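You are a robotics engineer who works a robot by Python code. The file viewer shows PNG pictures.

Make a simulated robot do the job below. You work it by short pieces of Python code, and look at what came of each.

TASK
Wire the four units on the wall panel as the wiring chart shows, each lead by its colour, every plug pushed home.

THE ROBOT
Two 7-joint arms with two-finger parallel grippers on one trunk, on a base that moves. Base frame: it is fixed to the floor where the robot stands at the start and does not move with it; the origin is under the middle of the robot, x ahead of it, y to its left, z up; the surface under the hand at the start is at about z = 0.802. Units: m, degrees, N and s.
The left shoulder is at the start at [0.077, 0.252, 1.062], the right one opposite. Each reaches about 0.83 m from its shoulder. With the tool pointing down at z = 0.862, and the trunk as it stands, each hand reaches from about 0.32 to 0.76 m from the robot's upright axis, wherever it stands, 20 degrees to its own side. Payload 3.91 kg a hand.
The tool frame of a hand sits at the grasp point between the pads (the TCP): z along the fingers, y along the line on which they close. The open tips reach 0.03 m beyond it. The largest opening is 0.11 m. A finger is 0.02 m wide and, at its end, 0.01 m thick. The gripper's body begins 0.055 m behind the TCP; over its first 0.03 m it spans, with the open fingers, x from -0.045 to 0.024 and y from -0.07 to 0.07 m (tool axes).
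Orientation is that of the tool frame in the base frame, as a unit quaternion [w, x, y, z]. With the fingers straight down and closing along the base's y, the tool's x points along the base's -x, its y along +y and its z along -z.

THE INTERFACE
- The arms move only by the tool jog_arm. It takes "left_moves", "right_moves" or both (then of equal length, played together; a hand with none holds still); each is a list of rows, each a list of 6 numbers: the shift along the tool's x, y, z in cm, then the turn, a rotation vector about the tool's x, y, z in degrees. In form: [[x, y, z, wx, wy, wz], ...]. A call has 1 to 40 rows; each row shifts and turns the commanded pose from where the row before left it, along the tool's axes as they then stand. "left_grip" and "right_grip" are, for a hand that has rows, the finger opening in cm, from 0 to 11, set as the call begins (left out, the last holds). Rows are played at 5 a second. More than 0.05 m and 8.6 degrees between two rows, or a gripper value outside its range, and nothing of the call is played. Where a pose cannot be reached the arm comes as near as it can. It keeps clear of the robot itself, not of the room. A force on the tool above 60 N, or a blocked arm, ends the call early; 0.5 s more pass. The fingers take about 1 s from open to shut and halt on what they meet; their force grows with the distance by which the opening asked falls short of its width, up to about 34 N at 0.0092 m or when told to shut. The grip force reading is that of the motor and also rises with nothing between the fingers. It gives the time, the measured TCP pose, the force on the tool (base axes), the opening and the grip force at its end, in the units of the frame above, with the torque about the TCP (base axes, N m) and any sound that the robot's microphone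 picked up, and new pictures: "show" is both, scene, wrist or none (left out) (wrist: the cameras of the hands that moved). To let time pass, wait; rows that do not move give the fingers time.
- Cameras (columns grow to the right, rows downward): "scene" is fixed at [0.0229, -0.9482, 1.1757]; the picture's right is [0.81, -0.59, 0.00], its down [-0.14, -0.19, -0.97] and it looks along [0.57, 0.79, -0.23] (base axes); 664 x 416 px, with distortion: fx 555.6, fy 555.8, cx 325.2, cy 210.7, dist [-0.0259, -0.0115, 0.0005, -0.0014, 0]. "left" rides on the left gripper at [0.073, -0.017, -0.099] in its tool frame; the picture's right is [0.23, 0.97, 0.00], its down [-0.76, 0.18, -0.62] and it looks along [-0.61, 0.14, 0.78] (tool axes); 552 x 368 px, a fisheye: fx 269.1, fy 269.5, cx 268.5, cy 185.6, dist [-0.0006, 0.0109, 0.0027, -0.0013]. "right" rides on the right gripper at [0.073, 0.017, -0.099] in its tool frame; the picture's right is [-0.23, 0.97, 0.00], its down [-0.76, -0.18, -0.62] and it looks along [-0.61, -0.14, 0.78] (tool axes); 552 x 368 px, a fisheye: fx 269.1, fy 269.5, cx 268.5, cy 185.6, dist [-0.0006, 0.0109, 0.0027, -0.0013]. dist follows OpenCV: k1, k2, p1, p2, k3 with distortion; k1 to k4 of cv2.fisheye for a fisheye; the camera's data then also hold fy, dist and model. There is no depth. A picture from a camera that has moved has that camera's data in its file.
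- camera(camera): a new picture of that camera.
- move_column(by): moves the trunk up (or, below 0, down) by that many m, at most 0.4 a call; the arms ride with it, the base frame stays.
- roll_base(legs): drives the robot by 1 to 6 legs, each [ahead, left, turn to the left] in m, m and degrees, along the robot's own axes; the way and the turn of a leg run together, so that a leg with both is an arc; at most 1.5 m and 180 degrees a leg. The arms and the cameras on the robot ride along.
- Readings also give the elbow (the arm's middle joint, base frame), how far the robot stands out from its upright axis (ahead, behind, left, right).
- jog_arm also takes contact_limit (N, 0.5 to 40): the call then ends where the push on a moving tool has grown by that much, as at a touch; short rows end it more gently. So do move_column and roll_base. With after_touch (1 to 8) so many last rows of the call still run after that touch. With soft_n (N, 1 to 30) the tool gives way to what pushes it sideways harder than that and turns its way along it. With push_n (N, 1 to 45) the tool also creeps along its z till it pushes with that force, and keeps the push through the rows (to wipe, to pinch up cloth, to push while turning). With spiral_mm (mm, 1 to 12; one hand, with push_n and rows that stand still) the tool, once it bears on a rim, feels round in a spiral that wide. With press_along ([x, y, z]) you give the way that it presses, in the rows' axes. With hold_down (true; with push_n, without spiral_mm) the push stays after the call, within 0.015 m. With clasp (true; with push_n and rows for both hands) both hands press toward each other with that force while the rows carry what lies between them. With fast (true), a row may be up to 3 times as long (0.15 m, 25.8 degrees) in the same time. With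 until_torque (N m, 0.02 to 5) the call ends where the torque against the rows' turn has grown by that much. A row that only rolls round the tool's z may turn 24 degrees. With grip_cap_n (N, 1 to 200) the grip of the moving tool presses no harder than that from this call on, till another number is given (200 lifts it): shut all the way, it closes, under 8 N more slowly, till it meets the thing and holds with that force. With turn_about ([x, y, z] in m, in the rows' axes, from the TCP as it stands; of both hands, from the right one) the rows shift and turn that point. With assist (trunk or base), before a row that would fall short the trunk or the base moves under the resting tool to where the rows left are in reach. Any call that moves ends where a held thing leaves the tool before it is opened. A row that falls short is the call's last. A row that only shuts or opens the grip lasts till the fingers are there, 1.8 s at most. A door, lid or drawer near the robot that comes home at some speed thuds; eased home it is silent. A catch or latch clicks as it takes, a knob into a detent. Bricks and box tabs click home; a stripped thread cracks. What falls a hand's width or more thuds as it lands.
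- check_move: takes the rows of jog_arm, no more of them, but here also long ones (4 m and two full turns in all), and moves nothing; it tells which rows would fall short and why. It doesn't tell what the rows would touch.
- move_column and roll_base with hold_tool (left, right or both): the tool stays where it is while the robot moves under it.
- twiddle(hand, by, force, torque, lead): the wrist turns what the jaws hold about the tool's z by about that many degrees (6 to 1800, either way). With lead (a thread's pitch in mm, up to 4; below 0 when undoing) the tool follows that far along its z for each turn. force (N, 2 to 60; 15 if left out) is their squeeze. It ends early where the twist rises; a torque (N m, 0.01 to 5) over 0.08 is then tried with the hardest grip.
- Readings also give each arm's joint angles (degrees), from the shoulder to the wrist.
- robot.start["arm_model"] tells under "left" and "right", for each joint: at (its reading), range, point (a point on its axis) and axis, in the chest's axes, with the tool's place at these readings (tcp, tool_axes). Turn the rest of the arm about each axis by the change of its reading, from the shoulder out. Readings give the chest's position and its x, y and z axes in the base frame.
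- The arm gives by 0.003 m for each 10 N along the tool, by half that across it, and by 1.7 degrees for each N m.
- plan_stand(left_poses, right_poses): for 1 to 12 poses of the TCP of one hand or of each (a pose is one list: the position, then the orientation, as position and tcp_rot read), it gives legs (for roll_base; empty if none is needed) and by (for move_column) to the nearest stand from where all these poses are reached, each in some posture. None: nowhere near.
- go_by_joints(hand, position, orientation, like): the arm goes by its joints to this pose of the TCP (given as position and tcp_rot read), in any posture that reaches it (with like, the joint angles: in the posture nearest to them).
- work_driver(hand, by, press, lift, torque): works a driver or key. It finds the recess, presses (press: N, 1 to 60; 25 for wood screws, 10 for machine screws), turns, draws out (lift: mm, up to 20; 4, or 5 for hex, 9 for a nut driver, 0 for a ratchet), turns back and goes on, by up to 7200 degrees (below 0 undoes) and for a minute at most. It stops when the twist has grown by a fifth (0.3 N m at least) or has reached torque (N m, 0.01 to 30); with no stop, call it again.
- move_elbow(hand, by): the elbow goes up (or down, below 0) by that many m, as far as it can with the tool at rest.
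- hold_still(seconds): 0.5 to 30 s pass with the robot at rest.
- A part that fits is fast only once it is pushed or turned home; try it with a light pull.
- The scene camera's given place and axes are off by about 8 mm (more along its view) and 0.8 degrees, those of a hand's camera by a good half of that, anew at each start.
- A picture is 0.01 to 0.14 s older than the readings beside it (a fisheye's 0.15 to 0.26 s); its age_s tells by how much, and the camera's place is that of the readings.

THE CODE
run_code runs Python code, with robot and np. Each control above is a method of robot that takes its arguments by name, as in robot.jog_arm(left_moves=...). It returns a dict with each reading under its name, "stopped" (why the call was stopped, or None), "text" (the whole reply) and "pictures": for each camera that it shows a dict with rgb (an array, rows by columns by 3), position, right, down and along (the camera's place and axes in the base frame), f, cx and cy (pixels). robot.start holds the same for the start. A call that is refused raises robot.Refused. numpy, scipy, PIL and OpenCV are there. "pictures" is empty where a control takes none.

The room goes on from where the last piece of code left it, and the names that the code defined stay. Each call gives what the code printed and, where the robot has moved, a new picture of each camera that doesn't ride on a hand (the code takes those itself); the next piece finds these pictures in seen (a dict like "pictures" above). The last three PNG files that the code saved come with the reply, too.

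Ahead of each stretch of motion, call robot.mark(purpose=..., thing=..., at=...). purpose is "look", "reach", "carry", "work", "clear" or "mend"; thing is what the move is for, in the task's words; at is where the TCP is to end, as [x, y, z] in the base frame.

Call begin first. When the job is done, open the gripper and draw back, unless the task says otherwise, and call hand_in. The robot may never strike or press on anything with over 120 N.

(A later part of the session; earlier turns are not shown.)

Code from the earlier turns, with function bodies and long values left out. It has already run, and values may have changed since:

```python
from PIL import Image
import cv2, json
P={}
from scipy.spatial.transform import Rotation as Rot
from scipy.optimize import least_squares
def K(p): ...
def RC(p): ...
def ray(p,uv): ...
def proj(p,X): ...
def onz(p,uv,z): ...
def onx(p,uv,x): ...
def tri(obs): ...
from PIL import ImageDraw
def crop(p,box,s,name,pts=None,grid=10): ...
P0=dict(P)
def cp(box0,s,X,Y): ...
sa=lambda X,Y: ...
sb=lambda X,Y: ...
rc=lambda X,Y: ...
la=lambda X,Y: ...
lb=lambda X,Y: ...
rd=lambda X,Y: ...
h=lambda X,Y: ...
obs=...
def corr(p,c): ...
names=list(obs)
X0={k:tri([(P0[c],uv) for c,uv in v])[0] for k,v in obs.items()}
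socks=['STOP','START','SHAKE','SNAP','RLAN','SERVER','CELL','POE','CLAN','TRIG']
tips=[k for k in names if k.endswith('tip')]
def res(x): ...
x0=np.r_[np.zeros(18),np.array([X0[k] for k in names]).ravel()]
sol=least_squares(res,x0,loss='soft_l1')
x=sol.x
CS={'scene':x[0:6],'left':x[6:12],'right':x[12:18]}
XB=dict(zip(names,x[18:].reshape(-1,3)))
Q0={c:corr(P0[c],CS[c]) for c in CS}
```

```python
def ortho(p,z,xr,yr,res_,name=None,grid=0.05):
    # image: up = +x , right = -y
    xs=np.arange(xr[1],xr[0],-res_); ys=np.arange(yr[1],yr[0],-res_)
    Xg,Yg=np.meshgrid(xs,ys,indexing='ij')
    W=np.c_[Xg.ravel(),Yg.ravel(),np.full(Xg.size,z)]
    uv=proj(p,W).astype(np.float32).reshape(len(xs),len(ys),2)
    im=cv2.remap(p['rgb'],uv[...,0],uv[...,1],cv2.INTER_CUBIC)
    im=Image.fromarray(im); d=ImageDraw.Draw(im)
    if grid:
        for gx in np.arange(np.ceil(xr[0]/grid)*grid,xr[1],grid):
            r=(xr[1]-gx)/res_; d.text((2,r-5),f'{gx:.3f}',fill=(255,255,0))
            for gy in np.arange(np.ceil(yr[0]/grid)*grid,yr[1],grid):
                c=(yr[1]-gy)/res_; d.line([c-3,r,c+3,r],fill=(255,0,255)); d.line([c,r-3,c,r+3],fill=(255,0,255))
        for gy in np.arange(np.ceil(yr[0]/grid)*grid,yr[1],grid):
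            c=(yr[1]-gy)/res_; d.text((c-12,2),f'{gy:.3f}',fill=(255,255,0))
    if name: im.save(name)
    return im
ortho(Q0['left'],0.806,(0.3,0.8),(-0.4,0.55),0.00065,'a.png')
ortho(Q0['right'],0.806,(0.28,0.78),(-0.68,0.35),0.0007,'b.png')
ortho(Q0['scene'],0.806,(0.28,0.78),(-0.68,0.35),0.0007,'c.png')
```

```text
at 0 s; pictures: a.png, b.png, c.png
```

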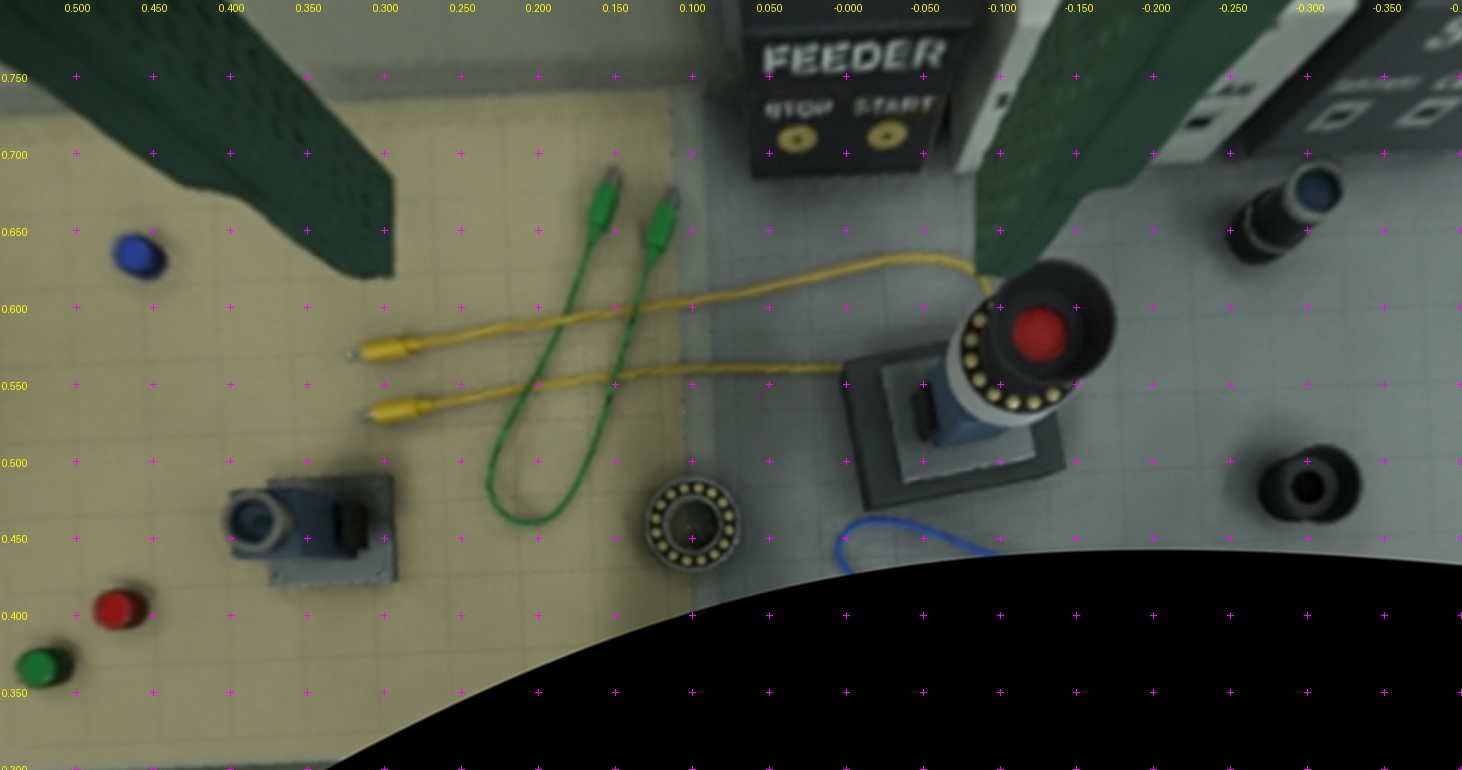

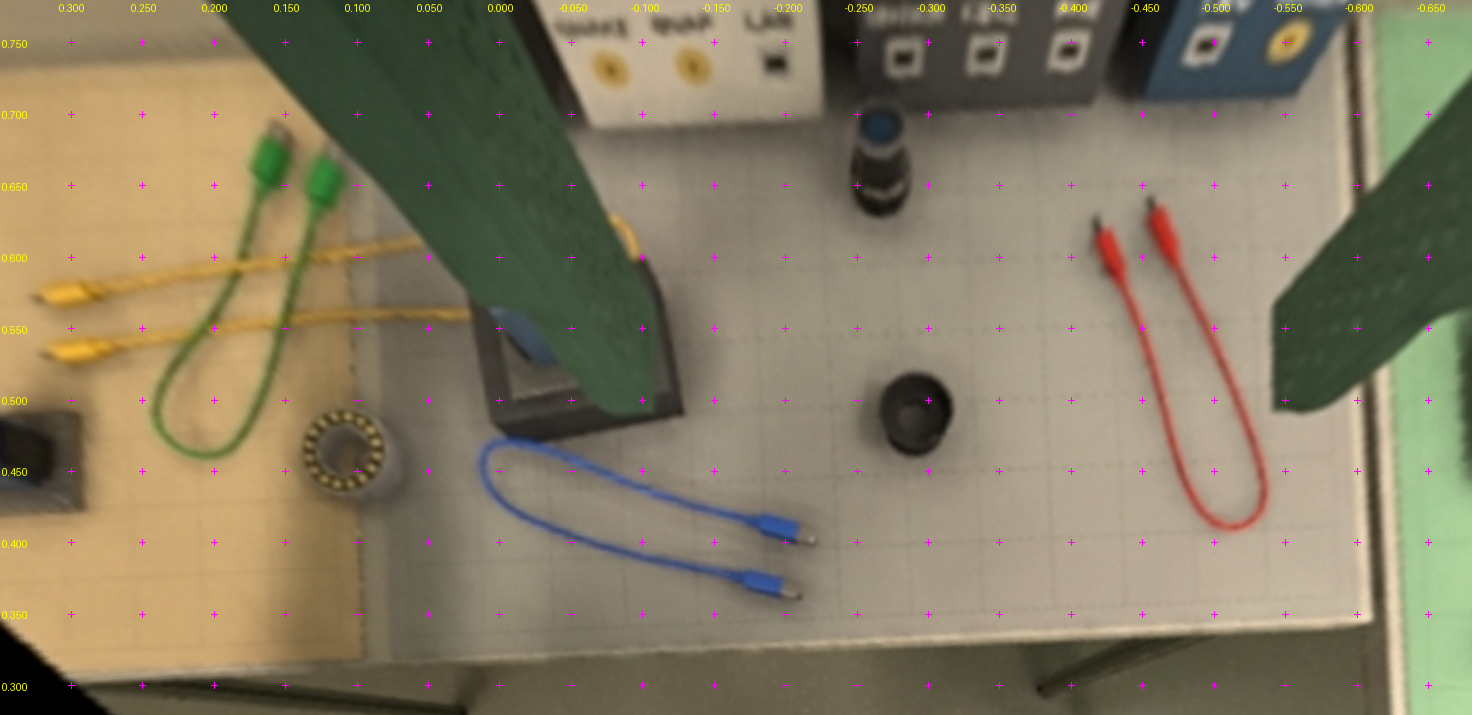

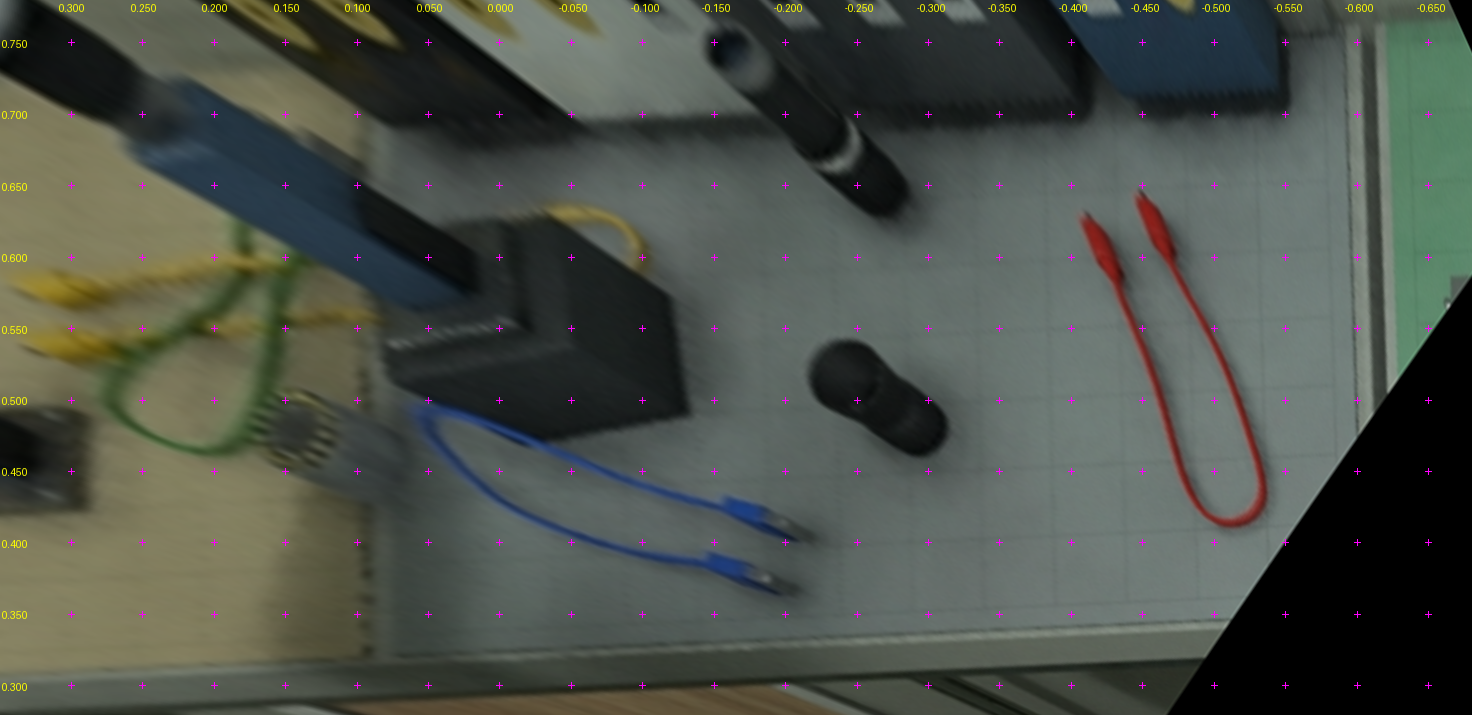

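```python
S,L,R=Q0['scene'],Q0['left'],Q0['right']
ys=np.array([XB[k][1] for k in socks]); xs=np.array([XB[k][0] for k in socks]); pf=np.polyfit(ys,xs,1); print(pf,np.degrees(np.arctan(-pf[0])))
n=np.array([1,-pf[0],0]); n/=np.linalg.norm(n); d0=n@XB['RLAN']
def onplane(p,uv,n,d):
    o,dd=ray(p,uv); return o+dd*(d-n@o)/(n@dd)
for nm,uv in [('cam tl',sb(580,252)),('cam tr',sb(1108,405)),('cam br',sb(1045,1000)),('cam bl',sb(528,797)),('sw tr',sb(440,215)),('rob tl',sa(402,213)),('rob tr',sa(853,342)),('rob bl',sa(390,636)),('feed tl',sa(105,130))]:
    print(nm,onplane(S,uv,n,d0))
ztop=onplane(S,sb(1108,405),n,d0)[2]
for nm,uv in [('cam back r',sb(1252,348)),('cam back l',sb(735,209)),('rob back r',sa(997,313))]:
    X=onz(S,uv,ztop); print(nm,X,n@X-d0)
print('panel foot',onz(S,h(1200,688),0.802),n@onz(S,h(1200,688),0.802)-d0)
for nm,uv in [('lan tl',sb(620,590)),('lan tr',sb(722,622)),('lan br',sb(708,735)),('hole tl',sb(634,630)),('hole tr',sb(697,650)),('hole br',sb(692,696)),('ring l',sb(853,738)),('ring r',sb(970,765)),('h l',sb(897,748)),('h r',sb(923,754))]:
    print(nm,onplane(S,uv,n,d0))
crop(S,(215,165,335,295),8,'a.png')
crop(S,(120,0,300,125),7,'b.png')
def quat(Rm):
    q=Rot.from_matrix(Rm).as_quat(); return [q[3],q[0],q[1],q[2]]
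def Rq(q): return Rot.from_quat([q[1],q[2],q[3],q[0]]).as_matrix()
Rdown=np.array([[-1,0,0],[0,1,0],[0,0,-1.]])
def Rtool(yaw,pitch,roll=0):
    # plug axis along yaw (horizontal); pitch: fingers lean toward plug direction; roll about the plug axis (+ : wrist leans to the right)
    return Rot.from_euler('z',yaw,degrees=True).as_matrix()@Rot.from_euler('x',roll,degrees=True).as_matrix()@Rot.from_euler('y',-pitch,degrees=True).as_matrix()@Rdown
print(Rtool(0,20))
for th in [0,10,20]:
    poses=[]
    for k in ['START','SHAKE','POE','TRIG']:
        Rm=Rtool(2.4,th); p=XB[k]-n*0.017-Rm[:,2]*0.024; poses.append(list(p)+quat(Rm))
    print(th,robot.plan_stand(right_poses=poses))
    for p_,yaw in [((0.572,0.298,0.809),100),((0.668,0.157,0.809),-18)]:
        Rm=Rtool(yaw,th); poses.append(list(np.array(p_)-Rm[:,2]*0.024)+quat(Rm))
    print(th,robot.plan_stand(right_poses=poses))
```

```text
[-0.0417  0.6811] 2.389008081849357
cam tl [ 0.6997 -0.446   0.9255]
cam tr [ 0.7042 -0.5528  0.9251]
cam br [ 0.7042 -0.5548  0.8145]
cam bl [ 0.6997 -0.4455  0.814 ]
sw tr [ 0.6984 -0.4139  0.9249]
rob tl [ 0.6841 -0.0713  0.9256]
rob tr [ 0.6908 -0.2316  0.9255]
rob bl [ 0.684  -0.0698  0.8127]
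feed tl [0.6787 0.0574 0.9252]
cam back r [ 0.7547 -0.5498  0.9251] 0.05061966043381716
cam back l [ 0.7502 -0.4441  0.9251] 0.05053398383017027
rob back r [ 0.7387 -0.2288  0.9251] 0.04798748712317236
panel foot [ 0.7644 -0.5817  0.802 ] 0.05898285225428679
lan tl [ 0.7003 -0.4615  0.8622]
lan tr [ 0.7013 -0.4836  0.8629]
lan br [ 0.7012 -0.4831  0.8401]
hole tl [ 0.7005 -0.4653  0.8554]
hole tr [ 0.7011 -0.479   0.8558]
hole br [ 0.7011 -0.479   0.8466]
ring l [ 0.7025 -0.5125  0.8498]
ring r [ 0.7034 -0.5356  0.8526]
h l [ 0.7028 -0.5213  0.8509]
h r [ 0.7031 -0.5264  0.8515]
[[-0.9397  0.      0.342 ]
 [ 0.      1.      0.    ]
 [-0.342   0.     -0.9397]]
0 {'stopped': None, 'text': 'legs: [[0.225, 0.0, 0.0]]\nby: 0.0', 'legs': [[0.225, 0.0, 0.0]], 'by': 0.0, 'pictures': {}}
0 {'stopped': None, 'text': 'legs: [[0.225, 0.075, 0.0], [0.0, 0.0, 15.0]]\nby: 0.0', 'legs': [[0.225, 0.075, 0.0], [0.0, 0.0, 15.0]], 'by': 0.0, 'pictures': {}}
10 {'stopped': None, 'text': 'legs: [[0.15, 0.0, 0.0]]\nby: 0.0', 'legs': [[0.15, 0.0, 0.0]], 'by': 0.0, 'pictures': {}}
10 {'stopped': None, 'text': 'legs: [[0.15, 0.075, 0.0], [0.0, 0.0, 15.0]]\nby: 0.0', 'legs': [[0.15, 0.075, 0.0], [0.0, 0.0, 15.0]], 'by': 0.0, 'pictures': {}}
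20 {'stopped': None, 'text': 'legs: [[0.15, 0.0, 0.0]]\nby: 0.0', 'legs': [[0.15, 0.0, 0.0]], 'by': 0.0, 'pictures': {}}
20 {'stopped': None, 'text': 'legs: [[0.225, 0.075, 0.0]]\nby: 0.0', 'legs': [[0.225, 0.075, 0.0]], 'by': 0.0, 'pictures': {}}
at 0 s; pictures: scene, a.png, b.png
```

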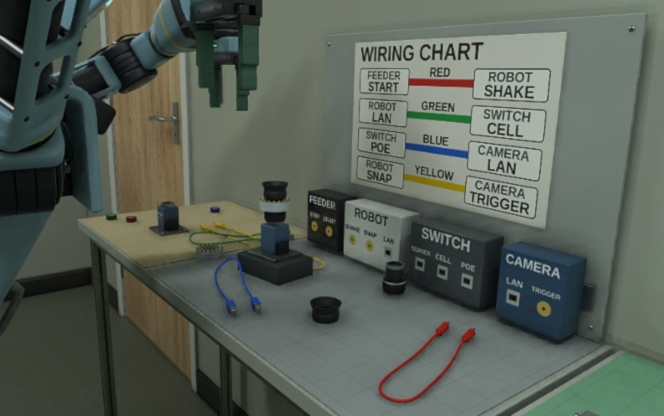

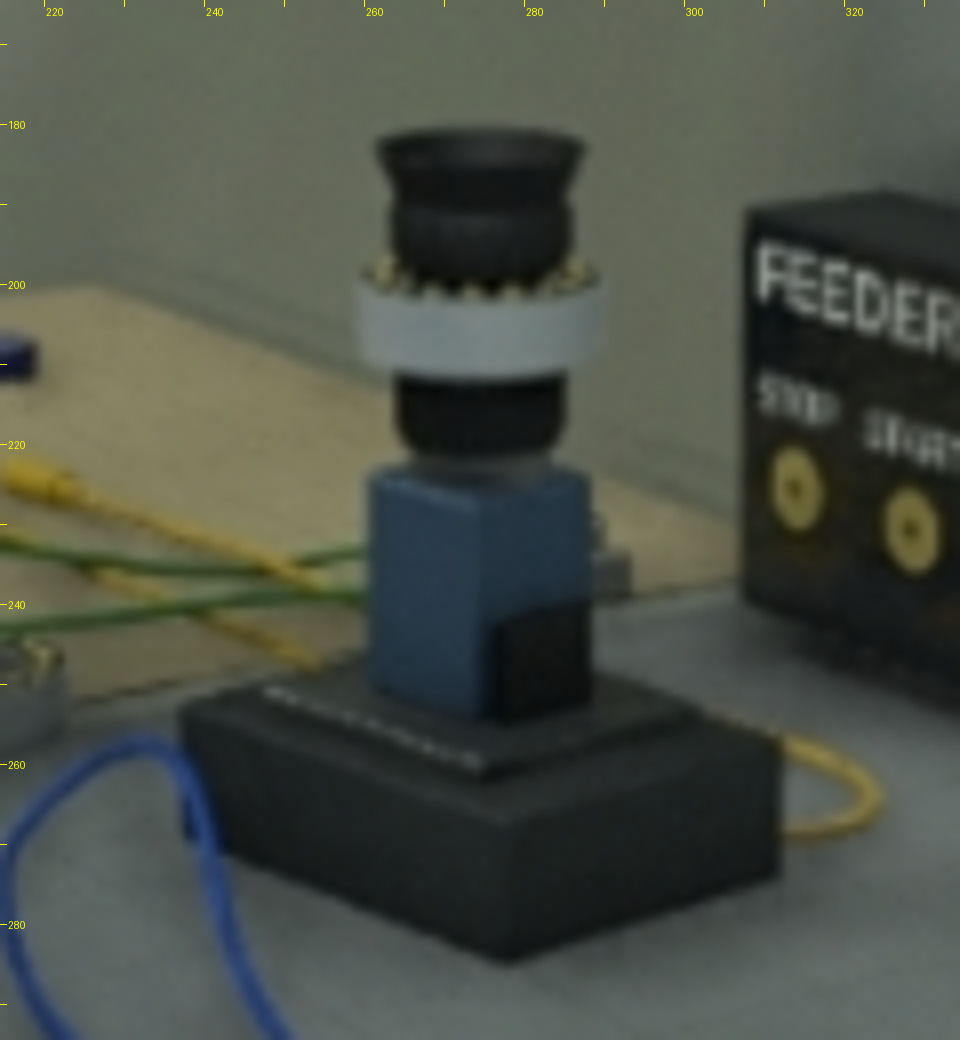

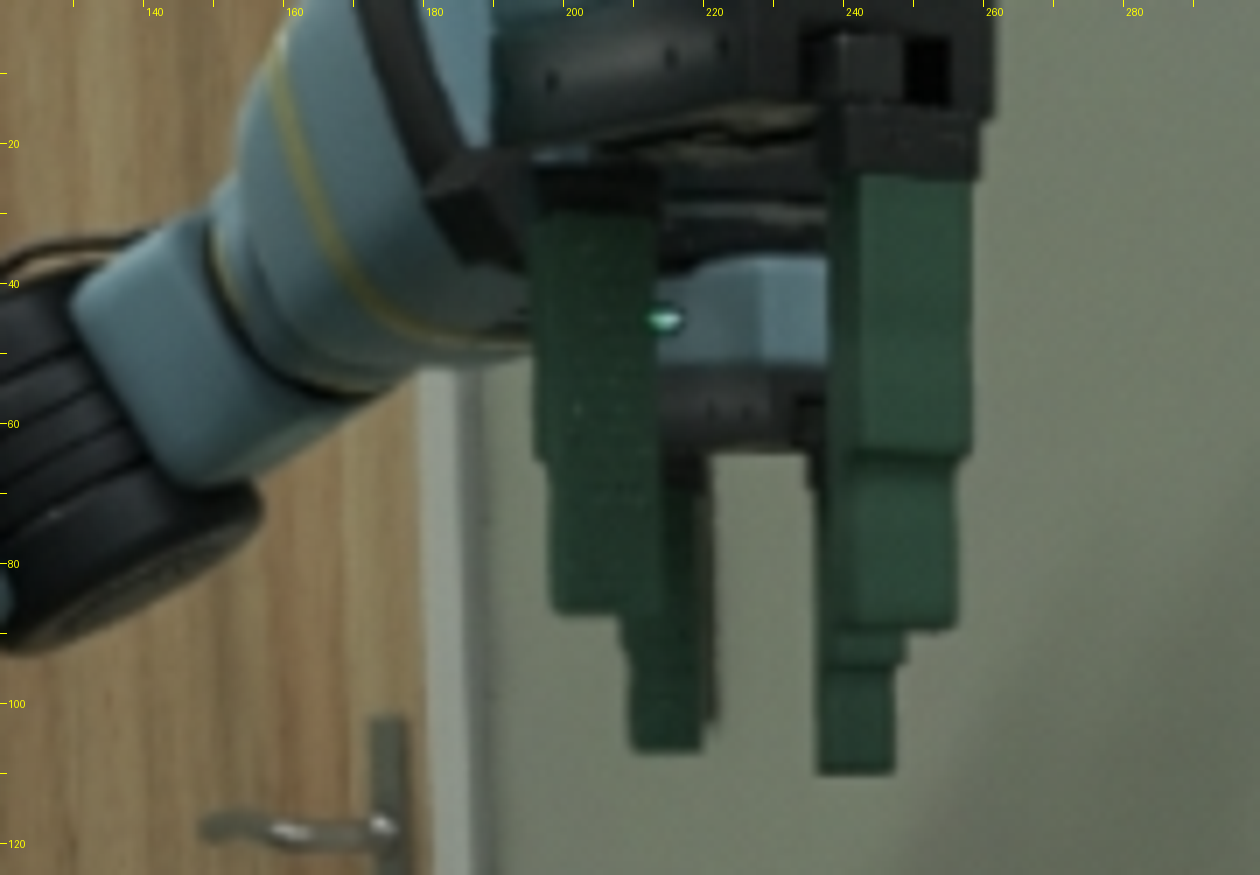

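```python
for uv in [h(865,8),h(375,60),h(422,92)]: print('foot',onz(R,uv,0.0))
for uv in [h(190,480),h(450,700)]: print('legtop',onz(S,uv,0.775))
for uv in [(100,205),(85,100),(60,205),(0,290),(112,120)]:
    o,d=ray(S,uv); 
    print(uv,[ (o+d*(y-o[1])/d[1]).round(3) for y in (-0.15,0)])
AM=robot.start['arm_model']
def fk(hand,q,full=False):
    m=AM[hand]; T=np.eye(4); pts=[]
    for i in range(7):
        a=np.array(m['axis'][i]);a/=np.linalg.norm(a); p=np.array(m['point'][i])
        pts.append(T[:3,:3]@p+T[:3,3])
        Rm=Rot.from_rotvec(a*np.radians(q[i]-m['at'][i])).as_matrix()
        Ti=np.eye(4);Ti[:3,:3]=Rm;Ti[:3,3]=p-Rm@p
        T=T@Ti
    p=T[:3,:3]@np.array(m['tcp'])+T[:3,3]; Rm=T[:3,:3]@np.array(m['tool_axes']).T
    return (p,Rm,np.array(pts)) if full else (p,Rm)
st=robot.start
def chest(s): return np.array(s['chest position']),np.array(s['chest axes']).T
def fkw(hand,q,ch,full=False):
    p,Rm,pts=fk(hand,q,True); c,Rc=ch
    return (c+Rc@p,Rc@Rm,pts@Rc.T+c) if full else (c+Rc@p,Rc@Rm)
print(fkw('right',st['right_joint angles'],chest(st),True))
def ik(hand,p,Rm,q0,ch,w=0.0005):
    lo,hi=np.array(AM[hand]['range']).T
    q0=np.clip(np.array(q0,float),lo+1.01,hi-1.01)
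    def f(q):
        pp,RR=fkw(hand,q,ch)
        return np.r_[(pp-p)*100,Rot.from_matrix(RR@Rm.T).as_rotvec()*20,(q-q0)*w]
    s=least_squares(f,q0,bounds=(lo+1,hi-1))
    return s.x,np.linalg.norm(s.fun[:3])*10,np.degrees(np.linalg.norm(s.fun[3:6])/20)
for th in [10,15,20,30]:
    for k in ['START','SHAKE','SNAP','CELL','POE','CLAN','TRIG']:
        Rm=Rtool(2.4,th); p=XB[k]-n*0.017-Rm[:,2]*0.024
        q,ep,er=ik('right',p,Rm,st['right_joint angles'],chest(st))
        print(th,k,q.round(0),round(ep,1),round(er,1))
```

```text
foot [0.324  0.5282 0.    ]
foot [ 0.259  -0.6539  0.    ]
foot [ 0.3689 -0.5701  0.    ]
legtop [0.3088 0.4504 0.775 ]
legtop [ 0.3315 -0.2455  0.775 ]
(100, 205) [array([ 0.195, -0.15 ,  0.995]), array([0.228, 0.   , 0.961])]
(85, 100) [array([ 0.187, -0.15 ,  1.139]), array([0.219, 0.   , 1.133])]
(60, 205) [array([ 0.143, -0.15 ,  1.001]), array([0.167, 0.   , 0.969])]
(0, 290) [array([ 0.06 , -0.15 ,  0.897]), array([0.068, 0.   , 0.845])]
(112, 120) [array([ 0.22 , -0.15 ,  1.111]), array([0.258, 0.   , 1.1  ])]
(array([ 0.3261, -0.2824,  1.1833]), array([[-1.    , -0.0009,  0.0011],
       [-0.0009,  1.    , -0.0012],
       [-0.0011, -0.0012, -1.    ]]), array([[ 0.0758, -0.1826,  1.0631],
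       [ 0.0758, -0.2526,  1.0631],
       [ 0.0754, -0.3246,  1.1324],
       [ 0.0978, -0.4794,  1.3075],
       [ 0.1771, -0.4261,  1.3453],
       [ 0.3259, -0.2821,  1.3732],
       [ 0.326 , -0.2822,  1.3182]]))
10 START [-60. 146.  90.  96.  77. -62.  61.] 92.8 22.0
10 SHAKE [-59. 146.  90.  90.  79. -69.  54.] 56.4 14.2
10 SNAP [-59. 146.  90.  84.  81. -74.  49.] 35.3 9.2
10 CELL [-38. 146.  51.  65. 114. -63.  21.] 0.0 0.0
10 POE [-35. 146.  40.  61. 125. -60.  10.] 0.0 0.0
10 CLAN [-39. 144.  36.  46. 133. -63.  -7.] 0.0 0.0
10 TRIG [-46. 145.  38.  29. 139. -70. -18.] 0.0 0.0
15 START [-61. 146.  90.  97.  72. -61.  63.] 87.8 20.6
15 SHAKE [-60. 146.  90.  91.  75. -68.  57.] 50.3 12.6
15 SNAP [-59. 146.  90.  86.  77. -72.  51.] 28.4 7.3
15 CELL [-33. 146.  41.  72. 116. -53.  23.] 0.0 0.0
15 POE [-31. 145.  34.  68. 125. -51.  12.] 0.0 0.0
15 CLAN [-35. 141.  35.  55. 130. -55.  -3.] 0.0 0.0
15 TRIG [-40. 140.  37.  42. 135. -60. -14.] 0.0 0.0
20 START [-61. 146.  90.  99.  67. -60.  65.] 83.0 19.2
20 SHAKE [-60. 146.  90.  93.  70. -67.  59.] 44.4 11.0
20 SNAP [-60. 146.  90.  88.  72. -71.  54.] 21.8 5.6
20 CELL [-29. 146.  35.  78. 115. -44.  27.] 0.0 0.0
20 POE [-29. 143.  32.  74. 120. -44.  17.] 0.0 0.0
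20 CLAN [-33. 137.  34.  62. 126. -48.   0.] 0.0 0.0
20 TRIG [-37. 136.  36.  51. 132. -52. -11.] 0.0 0.0
30 START [-63. 146.  90. 102.  55. -59.  70.] 74.4 16.9
30 SHAKE [-62. 146.  90.  97.  58. -66.  65.] 34.0 8.2
30 SNAP [-61. 146.  90.  92.  61. -70.  61.] 9.8 2.5
30 CELL [-24. 145.  29.  88. 101. -30.  42.] 0.0 0.0
30 POE [-25. 140.  28.  84. 107. -31.  30.] 0.0 0.0
30 CLAN [-28. 132.  31.  73. 118. -34.   8.] 0.0 0.0
30 TRIG [-32. 129.  34.  64. 125. -38.  -5.] 0.0 0.0
at 0 s; pictures: none, as the robot has not moved
```

```python
import time
rng=np.random.default_rng(0)
def rv2m(a,t):
    Kx=np.array([[0,-a[2],a[1]],[a[2],0,-a[0]],[-a[1],a[0],0]]); return np.eye(3)+np.sin(t)*Kx+(1-np.cos(t))*Kx@Kx
MD={hd:dict(ax=[np.array(a)/np.linalg.norm(a) for a in AM[hd]['axis']],pt=np.array(AM[hd]['point']),at=np.array(AM[hd]['at']),tcp=np.array(AM[hd]['tcp']),R=np.array(AM[hd]['tool_axes']).T,rng=np.array(AM[hd]['range'])) for hd in AM}
def fkj(hand,q,ch):
    m=MD[hand]; c,Rc=ch; Rm=Rc.copy(); t=c.copy(); pts=[];axs=[]
    for i in range(7):
        pts.append(Rm@m['pt'][i]+t); axs.append(Rm@m['ax'][i])
        Ri=rv2m(m['ax'][i],np.radians(q[i]-m['at'][i]))
        t=t+Rm@(m['pt'][i]-Ri@m['pt'][i]); Rm=Rm@Ri
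    p=Rm@m['tcp']+t; pts=np.array(pts);axs=np.array(axs)
    J=np.vstack([np.cross(axs,p-pts).T,axs.T])
    return p,Rm@m['R'],pts,J
def ik2(hand,p,Rm,q0,ch,it=80,null=0.0):
    m=MD[hand]; lo,hi=m['rng'].T; q=np.array(q0,float); mid=(lo+hi)/2
    for i in range(it):
        pp,RR,pts,J=fkj(hand,q,ch)
        e=np.r_[p-pp,0.2*Rot.from_matrix(Rm@RR.T).as_rotvec()]; J=J.copy(); J[3:]*=0.2
        if np.linalg.norm(e)<1e-4 and null==0: break
        Ji=J.T@np.linalg.inv(J@J.T+1e-4*np.eye(6))
        dq=np.degrees(Ji@e)
        if null and i<it-8:
            g=-((q-mid)/(hi-lo)*2)**5*null; dq+=(np.eye(7)-np.linalg.pinv(J)@J)@g
        dq*=min(1,20/max(abs(dq).max(),1e-9))
        q=np.clip(q+dq,lo+.5,hi-.5)
    pp,RR,pts,J=fkj(hand,q,ch)
    return q,np.linalg.norm(p-pp)*1000,np.degrees(np.linalg.norm(Rot.from_matrix(Rm@RR.T).as_rotvec())),pts
def scan(hand,p,Rm,ch,N=14):
    m=MD[hand]; lo,hi=m['rng'].T; out=[]
    for i in range(N):
        q,ep,er,pts=ik2(hand,p,Rm,rng.uniform(lo,hi)*0.8,ch,it=60,null=20)
        if ep<2 and er<1 and not any(abs(q-o[0]).max()<15 for o in out): out.append((q,pts[3],np.minimum(q-lo,hi-q).min()))
    return out
ch=chest(st)
t0=time.time()
for k in ['START','SHAKE','POE','TRIG']:
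    Rm=Rtool(2.4,18); p=XB[k]-n*0.017-Rm[:,2]*0.024
    print(k)
    for q,e,mg in scan('right',p,Rm,ch): print('   ',q.round(0),e.round(3),round(mg))
for k,p_,yaw in [('red',(0.61,-0.424,0.809),20),('blue',(0.37,-0.185,0.809),-104)]:
    Rm=Rtool(yaw,18); p=np.array(p_)-Rm[:,2]*0.024
    print(k)
    for q,e,mg in scan('right',p,Rm,ch): print('   ',q.round(0),e.round(3),round(mg))
print(time.time()-t0)
```

```text
START
    [ 124.    7.  -96.   65. -101.   76. -122.] [ 0.41  -0.265  1.073] 30
SHAKE
    [ 125.   19.  -95.   74. -101.   75. -125.] [ 0.4   -0.332  1.074] 40
    [114.  18. -77.  74.  65. -86.  51.] [ 0.399 -0.329  1.022] 29
    [105.  15. -62.  74.  53. -94.  46.] [ 0.393 -0.313  0.978] 21
POE
    [-40. 135.  57.  71. 102. -58.  21.] [ 0.324 -0.468  1.123] 12
    [110.  47. -71.  71.  73. -80.  20.] [ 0.32  -0.477  1.022] 35
    [122. -20.  91.  71. 105.  78. 125.] [ 0.399 -0.168  1.061] 3
TRIG
    [-33. 146.  12.  48. -19.  50. 158.] [ 0.342 -0.434  1.152] 1
    [124.   4.  97.  48.  99.  76. 124.] [ 0.406 -0.306  1.071] 27
    [112.  49. -69.  48.  77. -78.  -5.] [ 0.315 -0.484  1.032] 37
    [122.   4.  92.  48. -77. -78. -56.] [ 0.406 -0.305  1.062] 27
    [106.   9.  52.  48. -36. -94. -46.] [ 0.393 -0.329  0.989] 21
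    [ 97.  38. -21.  48.  42. -92. -14.] [ 0.332 -0.448  0.975] 23
    [104.  45. -46.  48.  61. -85.  -8.] [ 0.321 -0.472  1.003] 30
red
    [ 92.  59. -54.  85.  74. -79.   0.] [ 0.251 -0.525  0.981] 36
    [125. -17. 102.  85. -75. -78. -91.] [ 0.402 -0.181  1.07 ] 6
    [-34. 124.  45.  85. 106. -49.   0.] [ 0.269 -0.518  1.124] 23
    [103.  62. -71.  85.  80. -73.   2.] [ 0.251 -0.532  1.011] 42
blue
    [ 129.   35. -107.  127.  -89.   93.   15.] [ 0.364 -0.419  1.089] 17
3.4477503299713135
at 0 s; pictures: none, as the robot has not moved
```

```python
ortho(Q0['right'],0.8085,(0.56,0.67),(-0.50,-0.38),0.00015,'a.png',grid=0.01)
Rm=Rtool(20,8); G=np.array([0.606,-0.4235,0.93]); p=G-Rm[:,2]*0.025
qh,ep,er,pts=ik2('right',p,Rm,[110,62,-80,85,85,-80,2],ch); print(qh.round(0),ep,er,pts[3])
q0=np.array(st['right_joint angles'])
for s in np.linspace(0,1,11):
    pp,RR,pts,J=fkj('right',q0+(qh-q0)*s,ch); print(round(s,1),pp,RR[:,2],pts[3])
print(proj(S,[[0.4219,0.0451,1.2365],[0.2543,-0.2645,1.2805]]))
```

```text
[123.  56. -77.  77.  87. -96.   1.] 0.0038011887495955506 0.0008852222325292271 [ 0.2875 -0.511   1.072 ]
0.0 [ 0.3261 -0.2824  1.1833] [ 0.0011 -0.0012 -1.    ] [ 0.0978 -0.4794  1.3075]
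0.1 [ 0.3416 -0.3514  1.1905] [ 0.1133  0.098  -0.9887] [ 0.0685 -0.5135  1.2718]
0.2 [ 0.3526 -0.417   1.1797] [ 0.2016  0.1822 -0.9624] [ 0.0513 -0.5419  1.2285]
0.3 [ 0.3652 -0.4715  1.1518] [ 0.2597  0.254  -0.9317] [ 0.048  -0.5637  1.1819]
0.4 [ 0.3844 -0.509   1.1113] [ 0.2858  0.3141 -0.9054] [ 0.0589 -0.5782  1.1362]
0.5 [ 0.4122 -0.5266  1.0652] [ 0.2816  0.3592 -0.8897] [ 0.0829 -0.585   1.0961]
0.6 [ 0.4475 -0.5249  1.0211] [ 0.2524  0.3818 -0.8891] [ 0.1175 -0.5841  1.0651]
0.7 [ 0.4872 -0.5075  0.9847] [ 0.2077  0.371  -0.9051] [ 0.1595 -0.5756  1.0463]
0.8 [ 0.5279 -0.4805  0.9602] [ 0.1616  0.3158 -0.935 ] [ 0.2046 -0.5601  1.0412]
0.9 [ 0.5668 -0.4508  0.9496] [ 0.1309  0.2083 -0.9693] [ 0.2486 -0.5383  1.0501]
1.0 [ 0.6027 -0.4247  0.9548] [ 0.1308  0.0476 -0.9903] [ 0.2875 -0.511   1.072 ]
[[192.8672  38.2887]
 [157.4113 -19.3652]]
at 0 s; pictures: a.png
```

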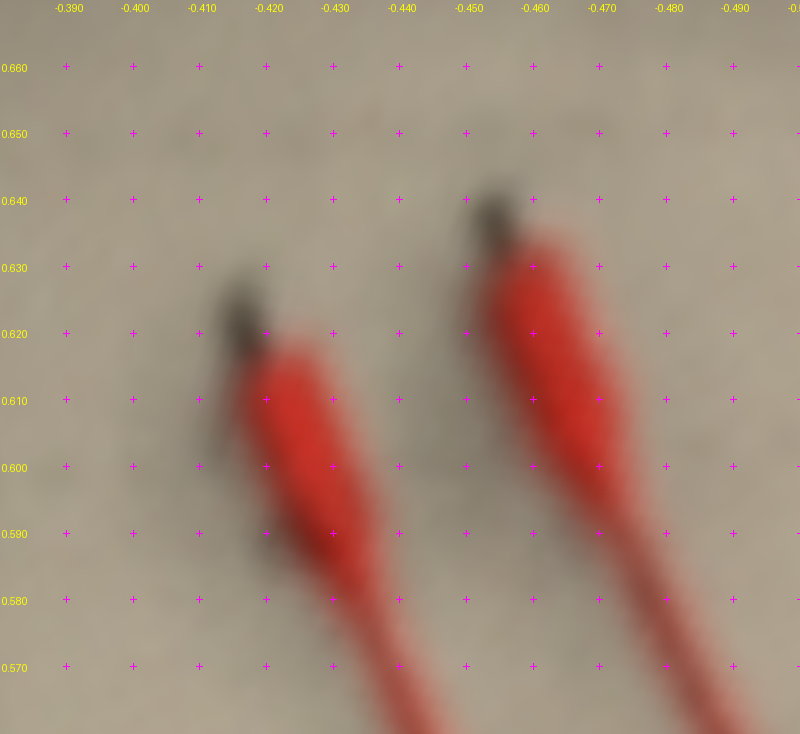

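```python
LOG={}
def brief(r,hand='right'):
    print('stopped',r['stopped'],'t',r['t'],'pos',r[hand+'_position'],'F',r[hand+'_ft_force'],'T',r[hand+'_wrist_torque'],'w',r[hand+'_gripper_width'],'gf',r[hand+'_grip_force'],'q',r[hand+'_joint angles'],'elbow',r[hand+'_elbow'],'chest',r['chest position'])
    for l in r['text'].split('\n'):
        if not (l.startswith(('left_','right_','t:','trunk','robot x','stands','chest'))): print('  >',l)
cur=dict(robot.start)
def upd(r):
    global cur
    cur=dict(cur); cur.update({k:v for k,v in r.items() if k!='pictures'}); return r
def snap(name,cam='right',navg=4):
    ps=[robot.camera(camera=cam)['pictures'][cam] for i in range(navg+1)][1:]
    p=dict(ps[-1]); p['rgb']=np.clip(np.mean([q['rgb'] for q in ps],0)+.5,0,255).astype(np.uint8)
    p['cam']=cam
    if cam!='scene':
        p['tcp']=np.array(cur[cam+'_position']); p['Rt']=Rq(cur[cam+'_tcp_rot']); p['w']=cur[cam+'_gripper_width']
    LOG[name]=p; return p
def big(p,name,s=2.5):
    im=Image.fromarray(p['rgb']); im.resize((int(im.width*s),int(im.height*s)),Image.BICUBIC).save(name)
snap('r0');snap('l0','left');snap('s0','scene')
robot.mark(purpose='reach',thing='red lead, first plug',at=[0.603,-0.425,0.833])
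r=upd(robot.go_by_joints(hand='right',position=list(p),orientation=quat(Rm),like=list(qh)))
brief(r)
big(snap('r1'),'a.png'); big(snap('s1','scene'),'b.png',2)
```

```text
stopped None t 4.2 pos [0.6033, -0.4242, 0.9552] F [-0.3, -0.4, -0.2] T [-0.05, 0.01, 0.01] w 0.11 gf 0.1 q [118.3, 55.1, -69.8, 76.7, 83.9, -98.1, 0.3] elbow [0.287, -0.5079, 1.062] chest [0.0606, -0.0002, 1.0747]
at 4 s; pictures: scene, a.png, b.png
```

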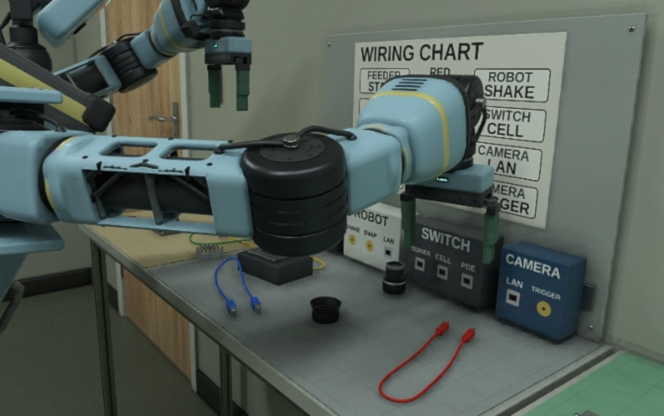

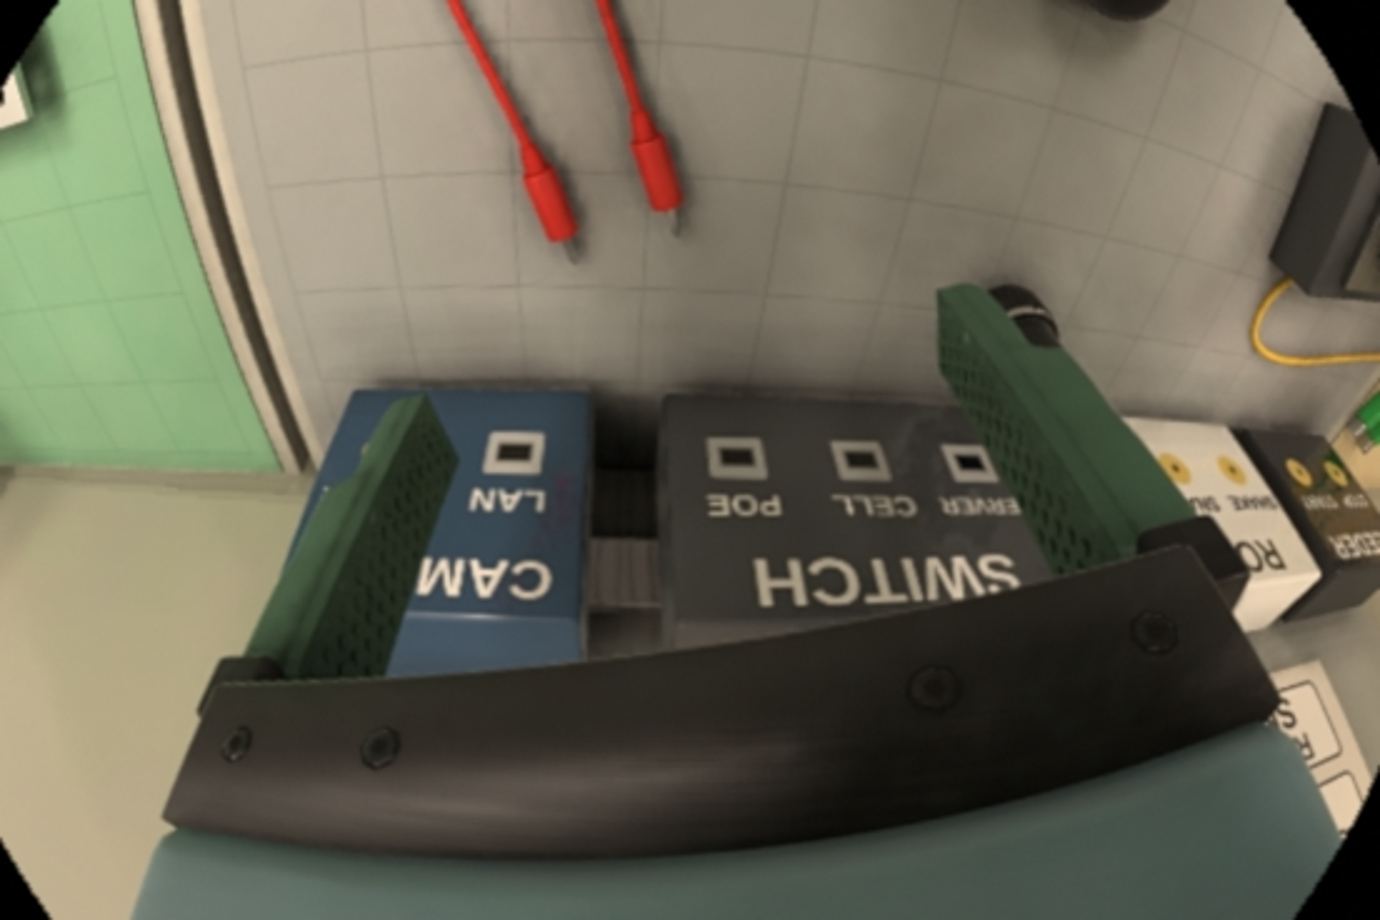

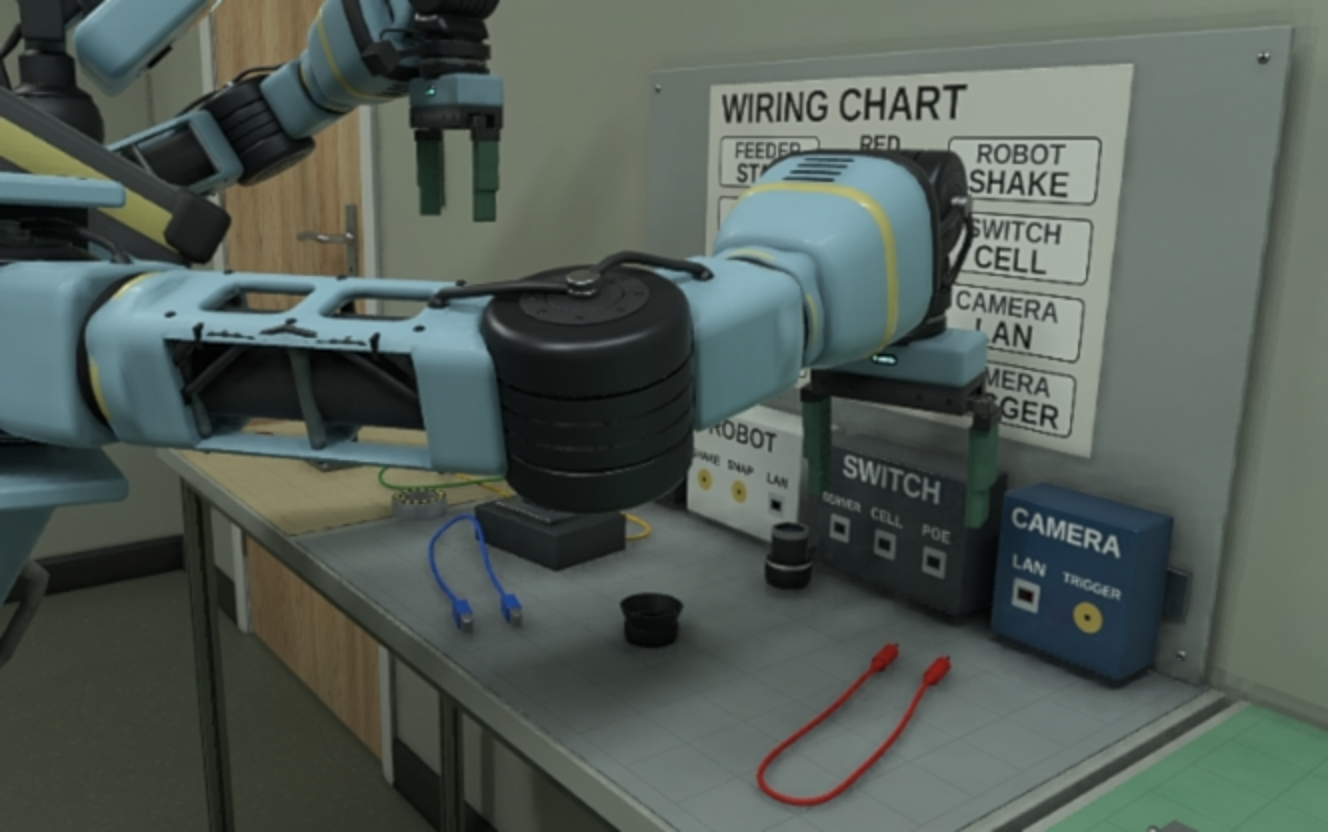

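```python
s1=corr(LOG['s1'],CS['scene']); r1=corr(LOG['r1'],CS['right'])
def toolpts(hand,pts,s=None):
    s=s or cur
    return np.array(s[hand+'_position'])+np.array(pts)@Rq(s[hand+'_tcp_rot']).T
box=[[x,y,z] for x in(-.045,.024) for y in(-.07,.07) for z in(-.055,-.085)]+[[.073,.017,-.099],[0,0,-.19]]+[[x,y,.03] for x in(-.01,.01) for y in(-.055,.055)]
crop(s1,(340,60,520,280),5,'a.png',proj(s1,toolpts('right',box)))
boxl=[[x,-y,z] for x,y,z in box]
crop(s1,(130,0,280,120),8,'b.png',proj(s1,toolpts('left',boxl)))
crop(r1,(170,40,552,260),4,'c.png',proj(r1,[XB[k] for k in socks]+[XB['red1tip'],XB['red2tip']]))
```

```text
at 4 s; pictures: a.png, b.png, c.png
```

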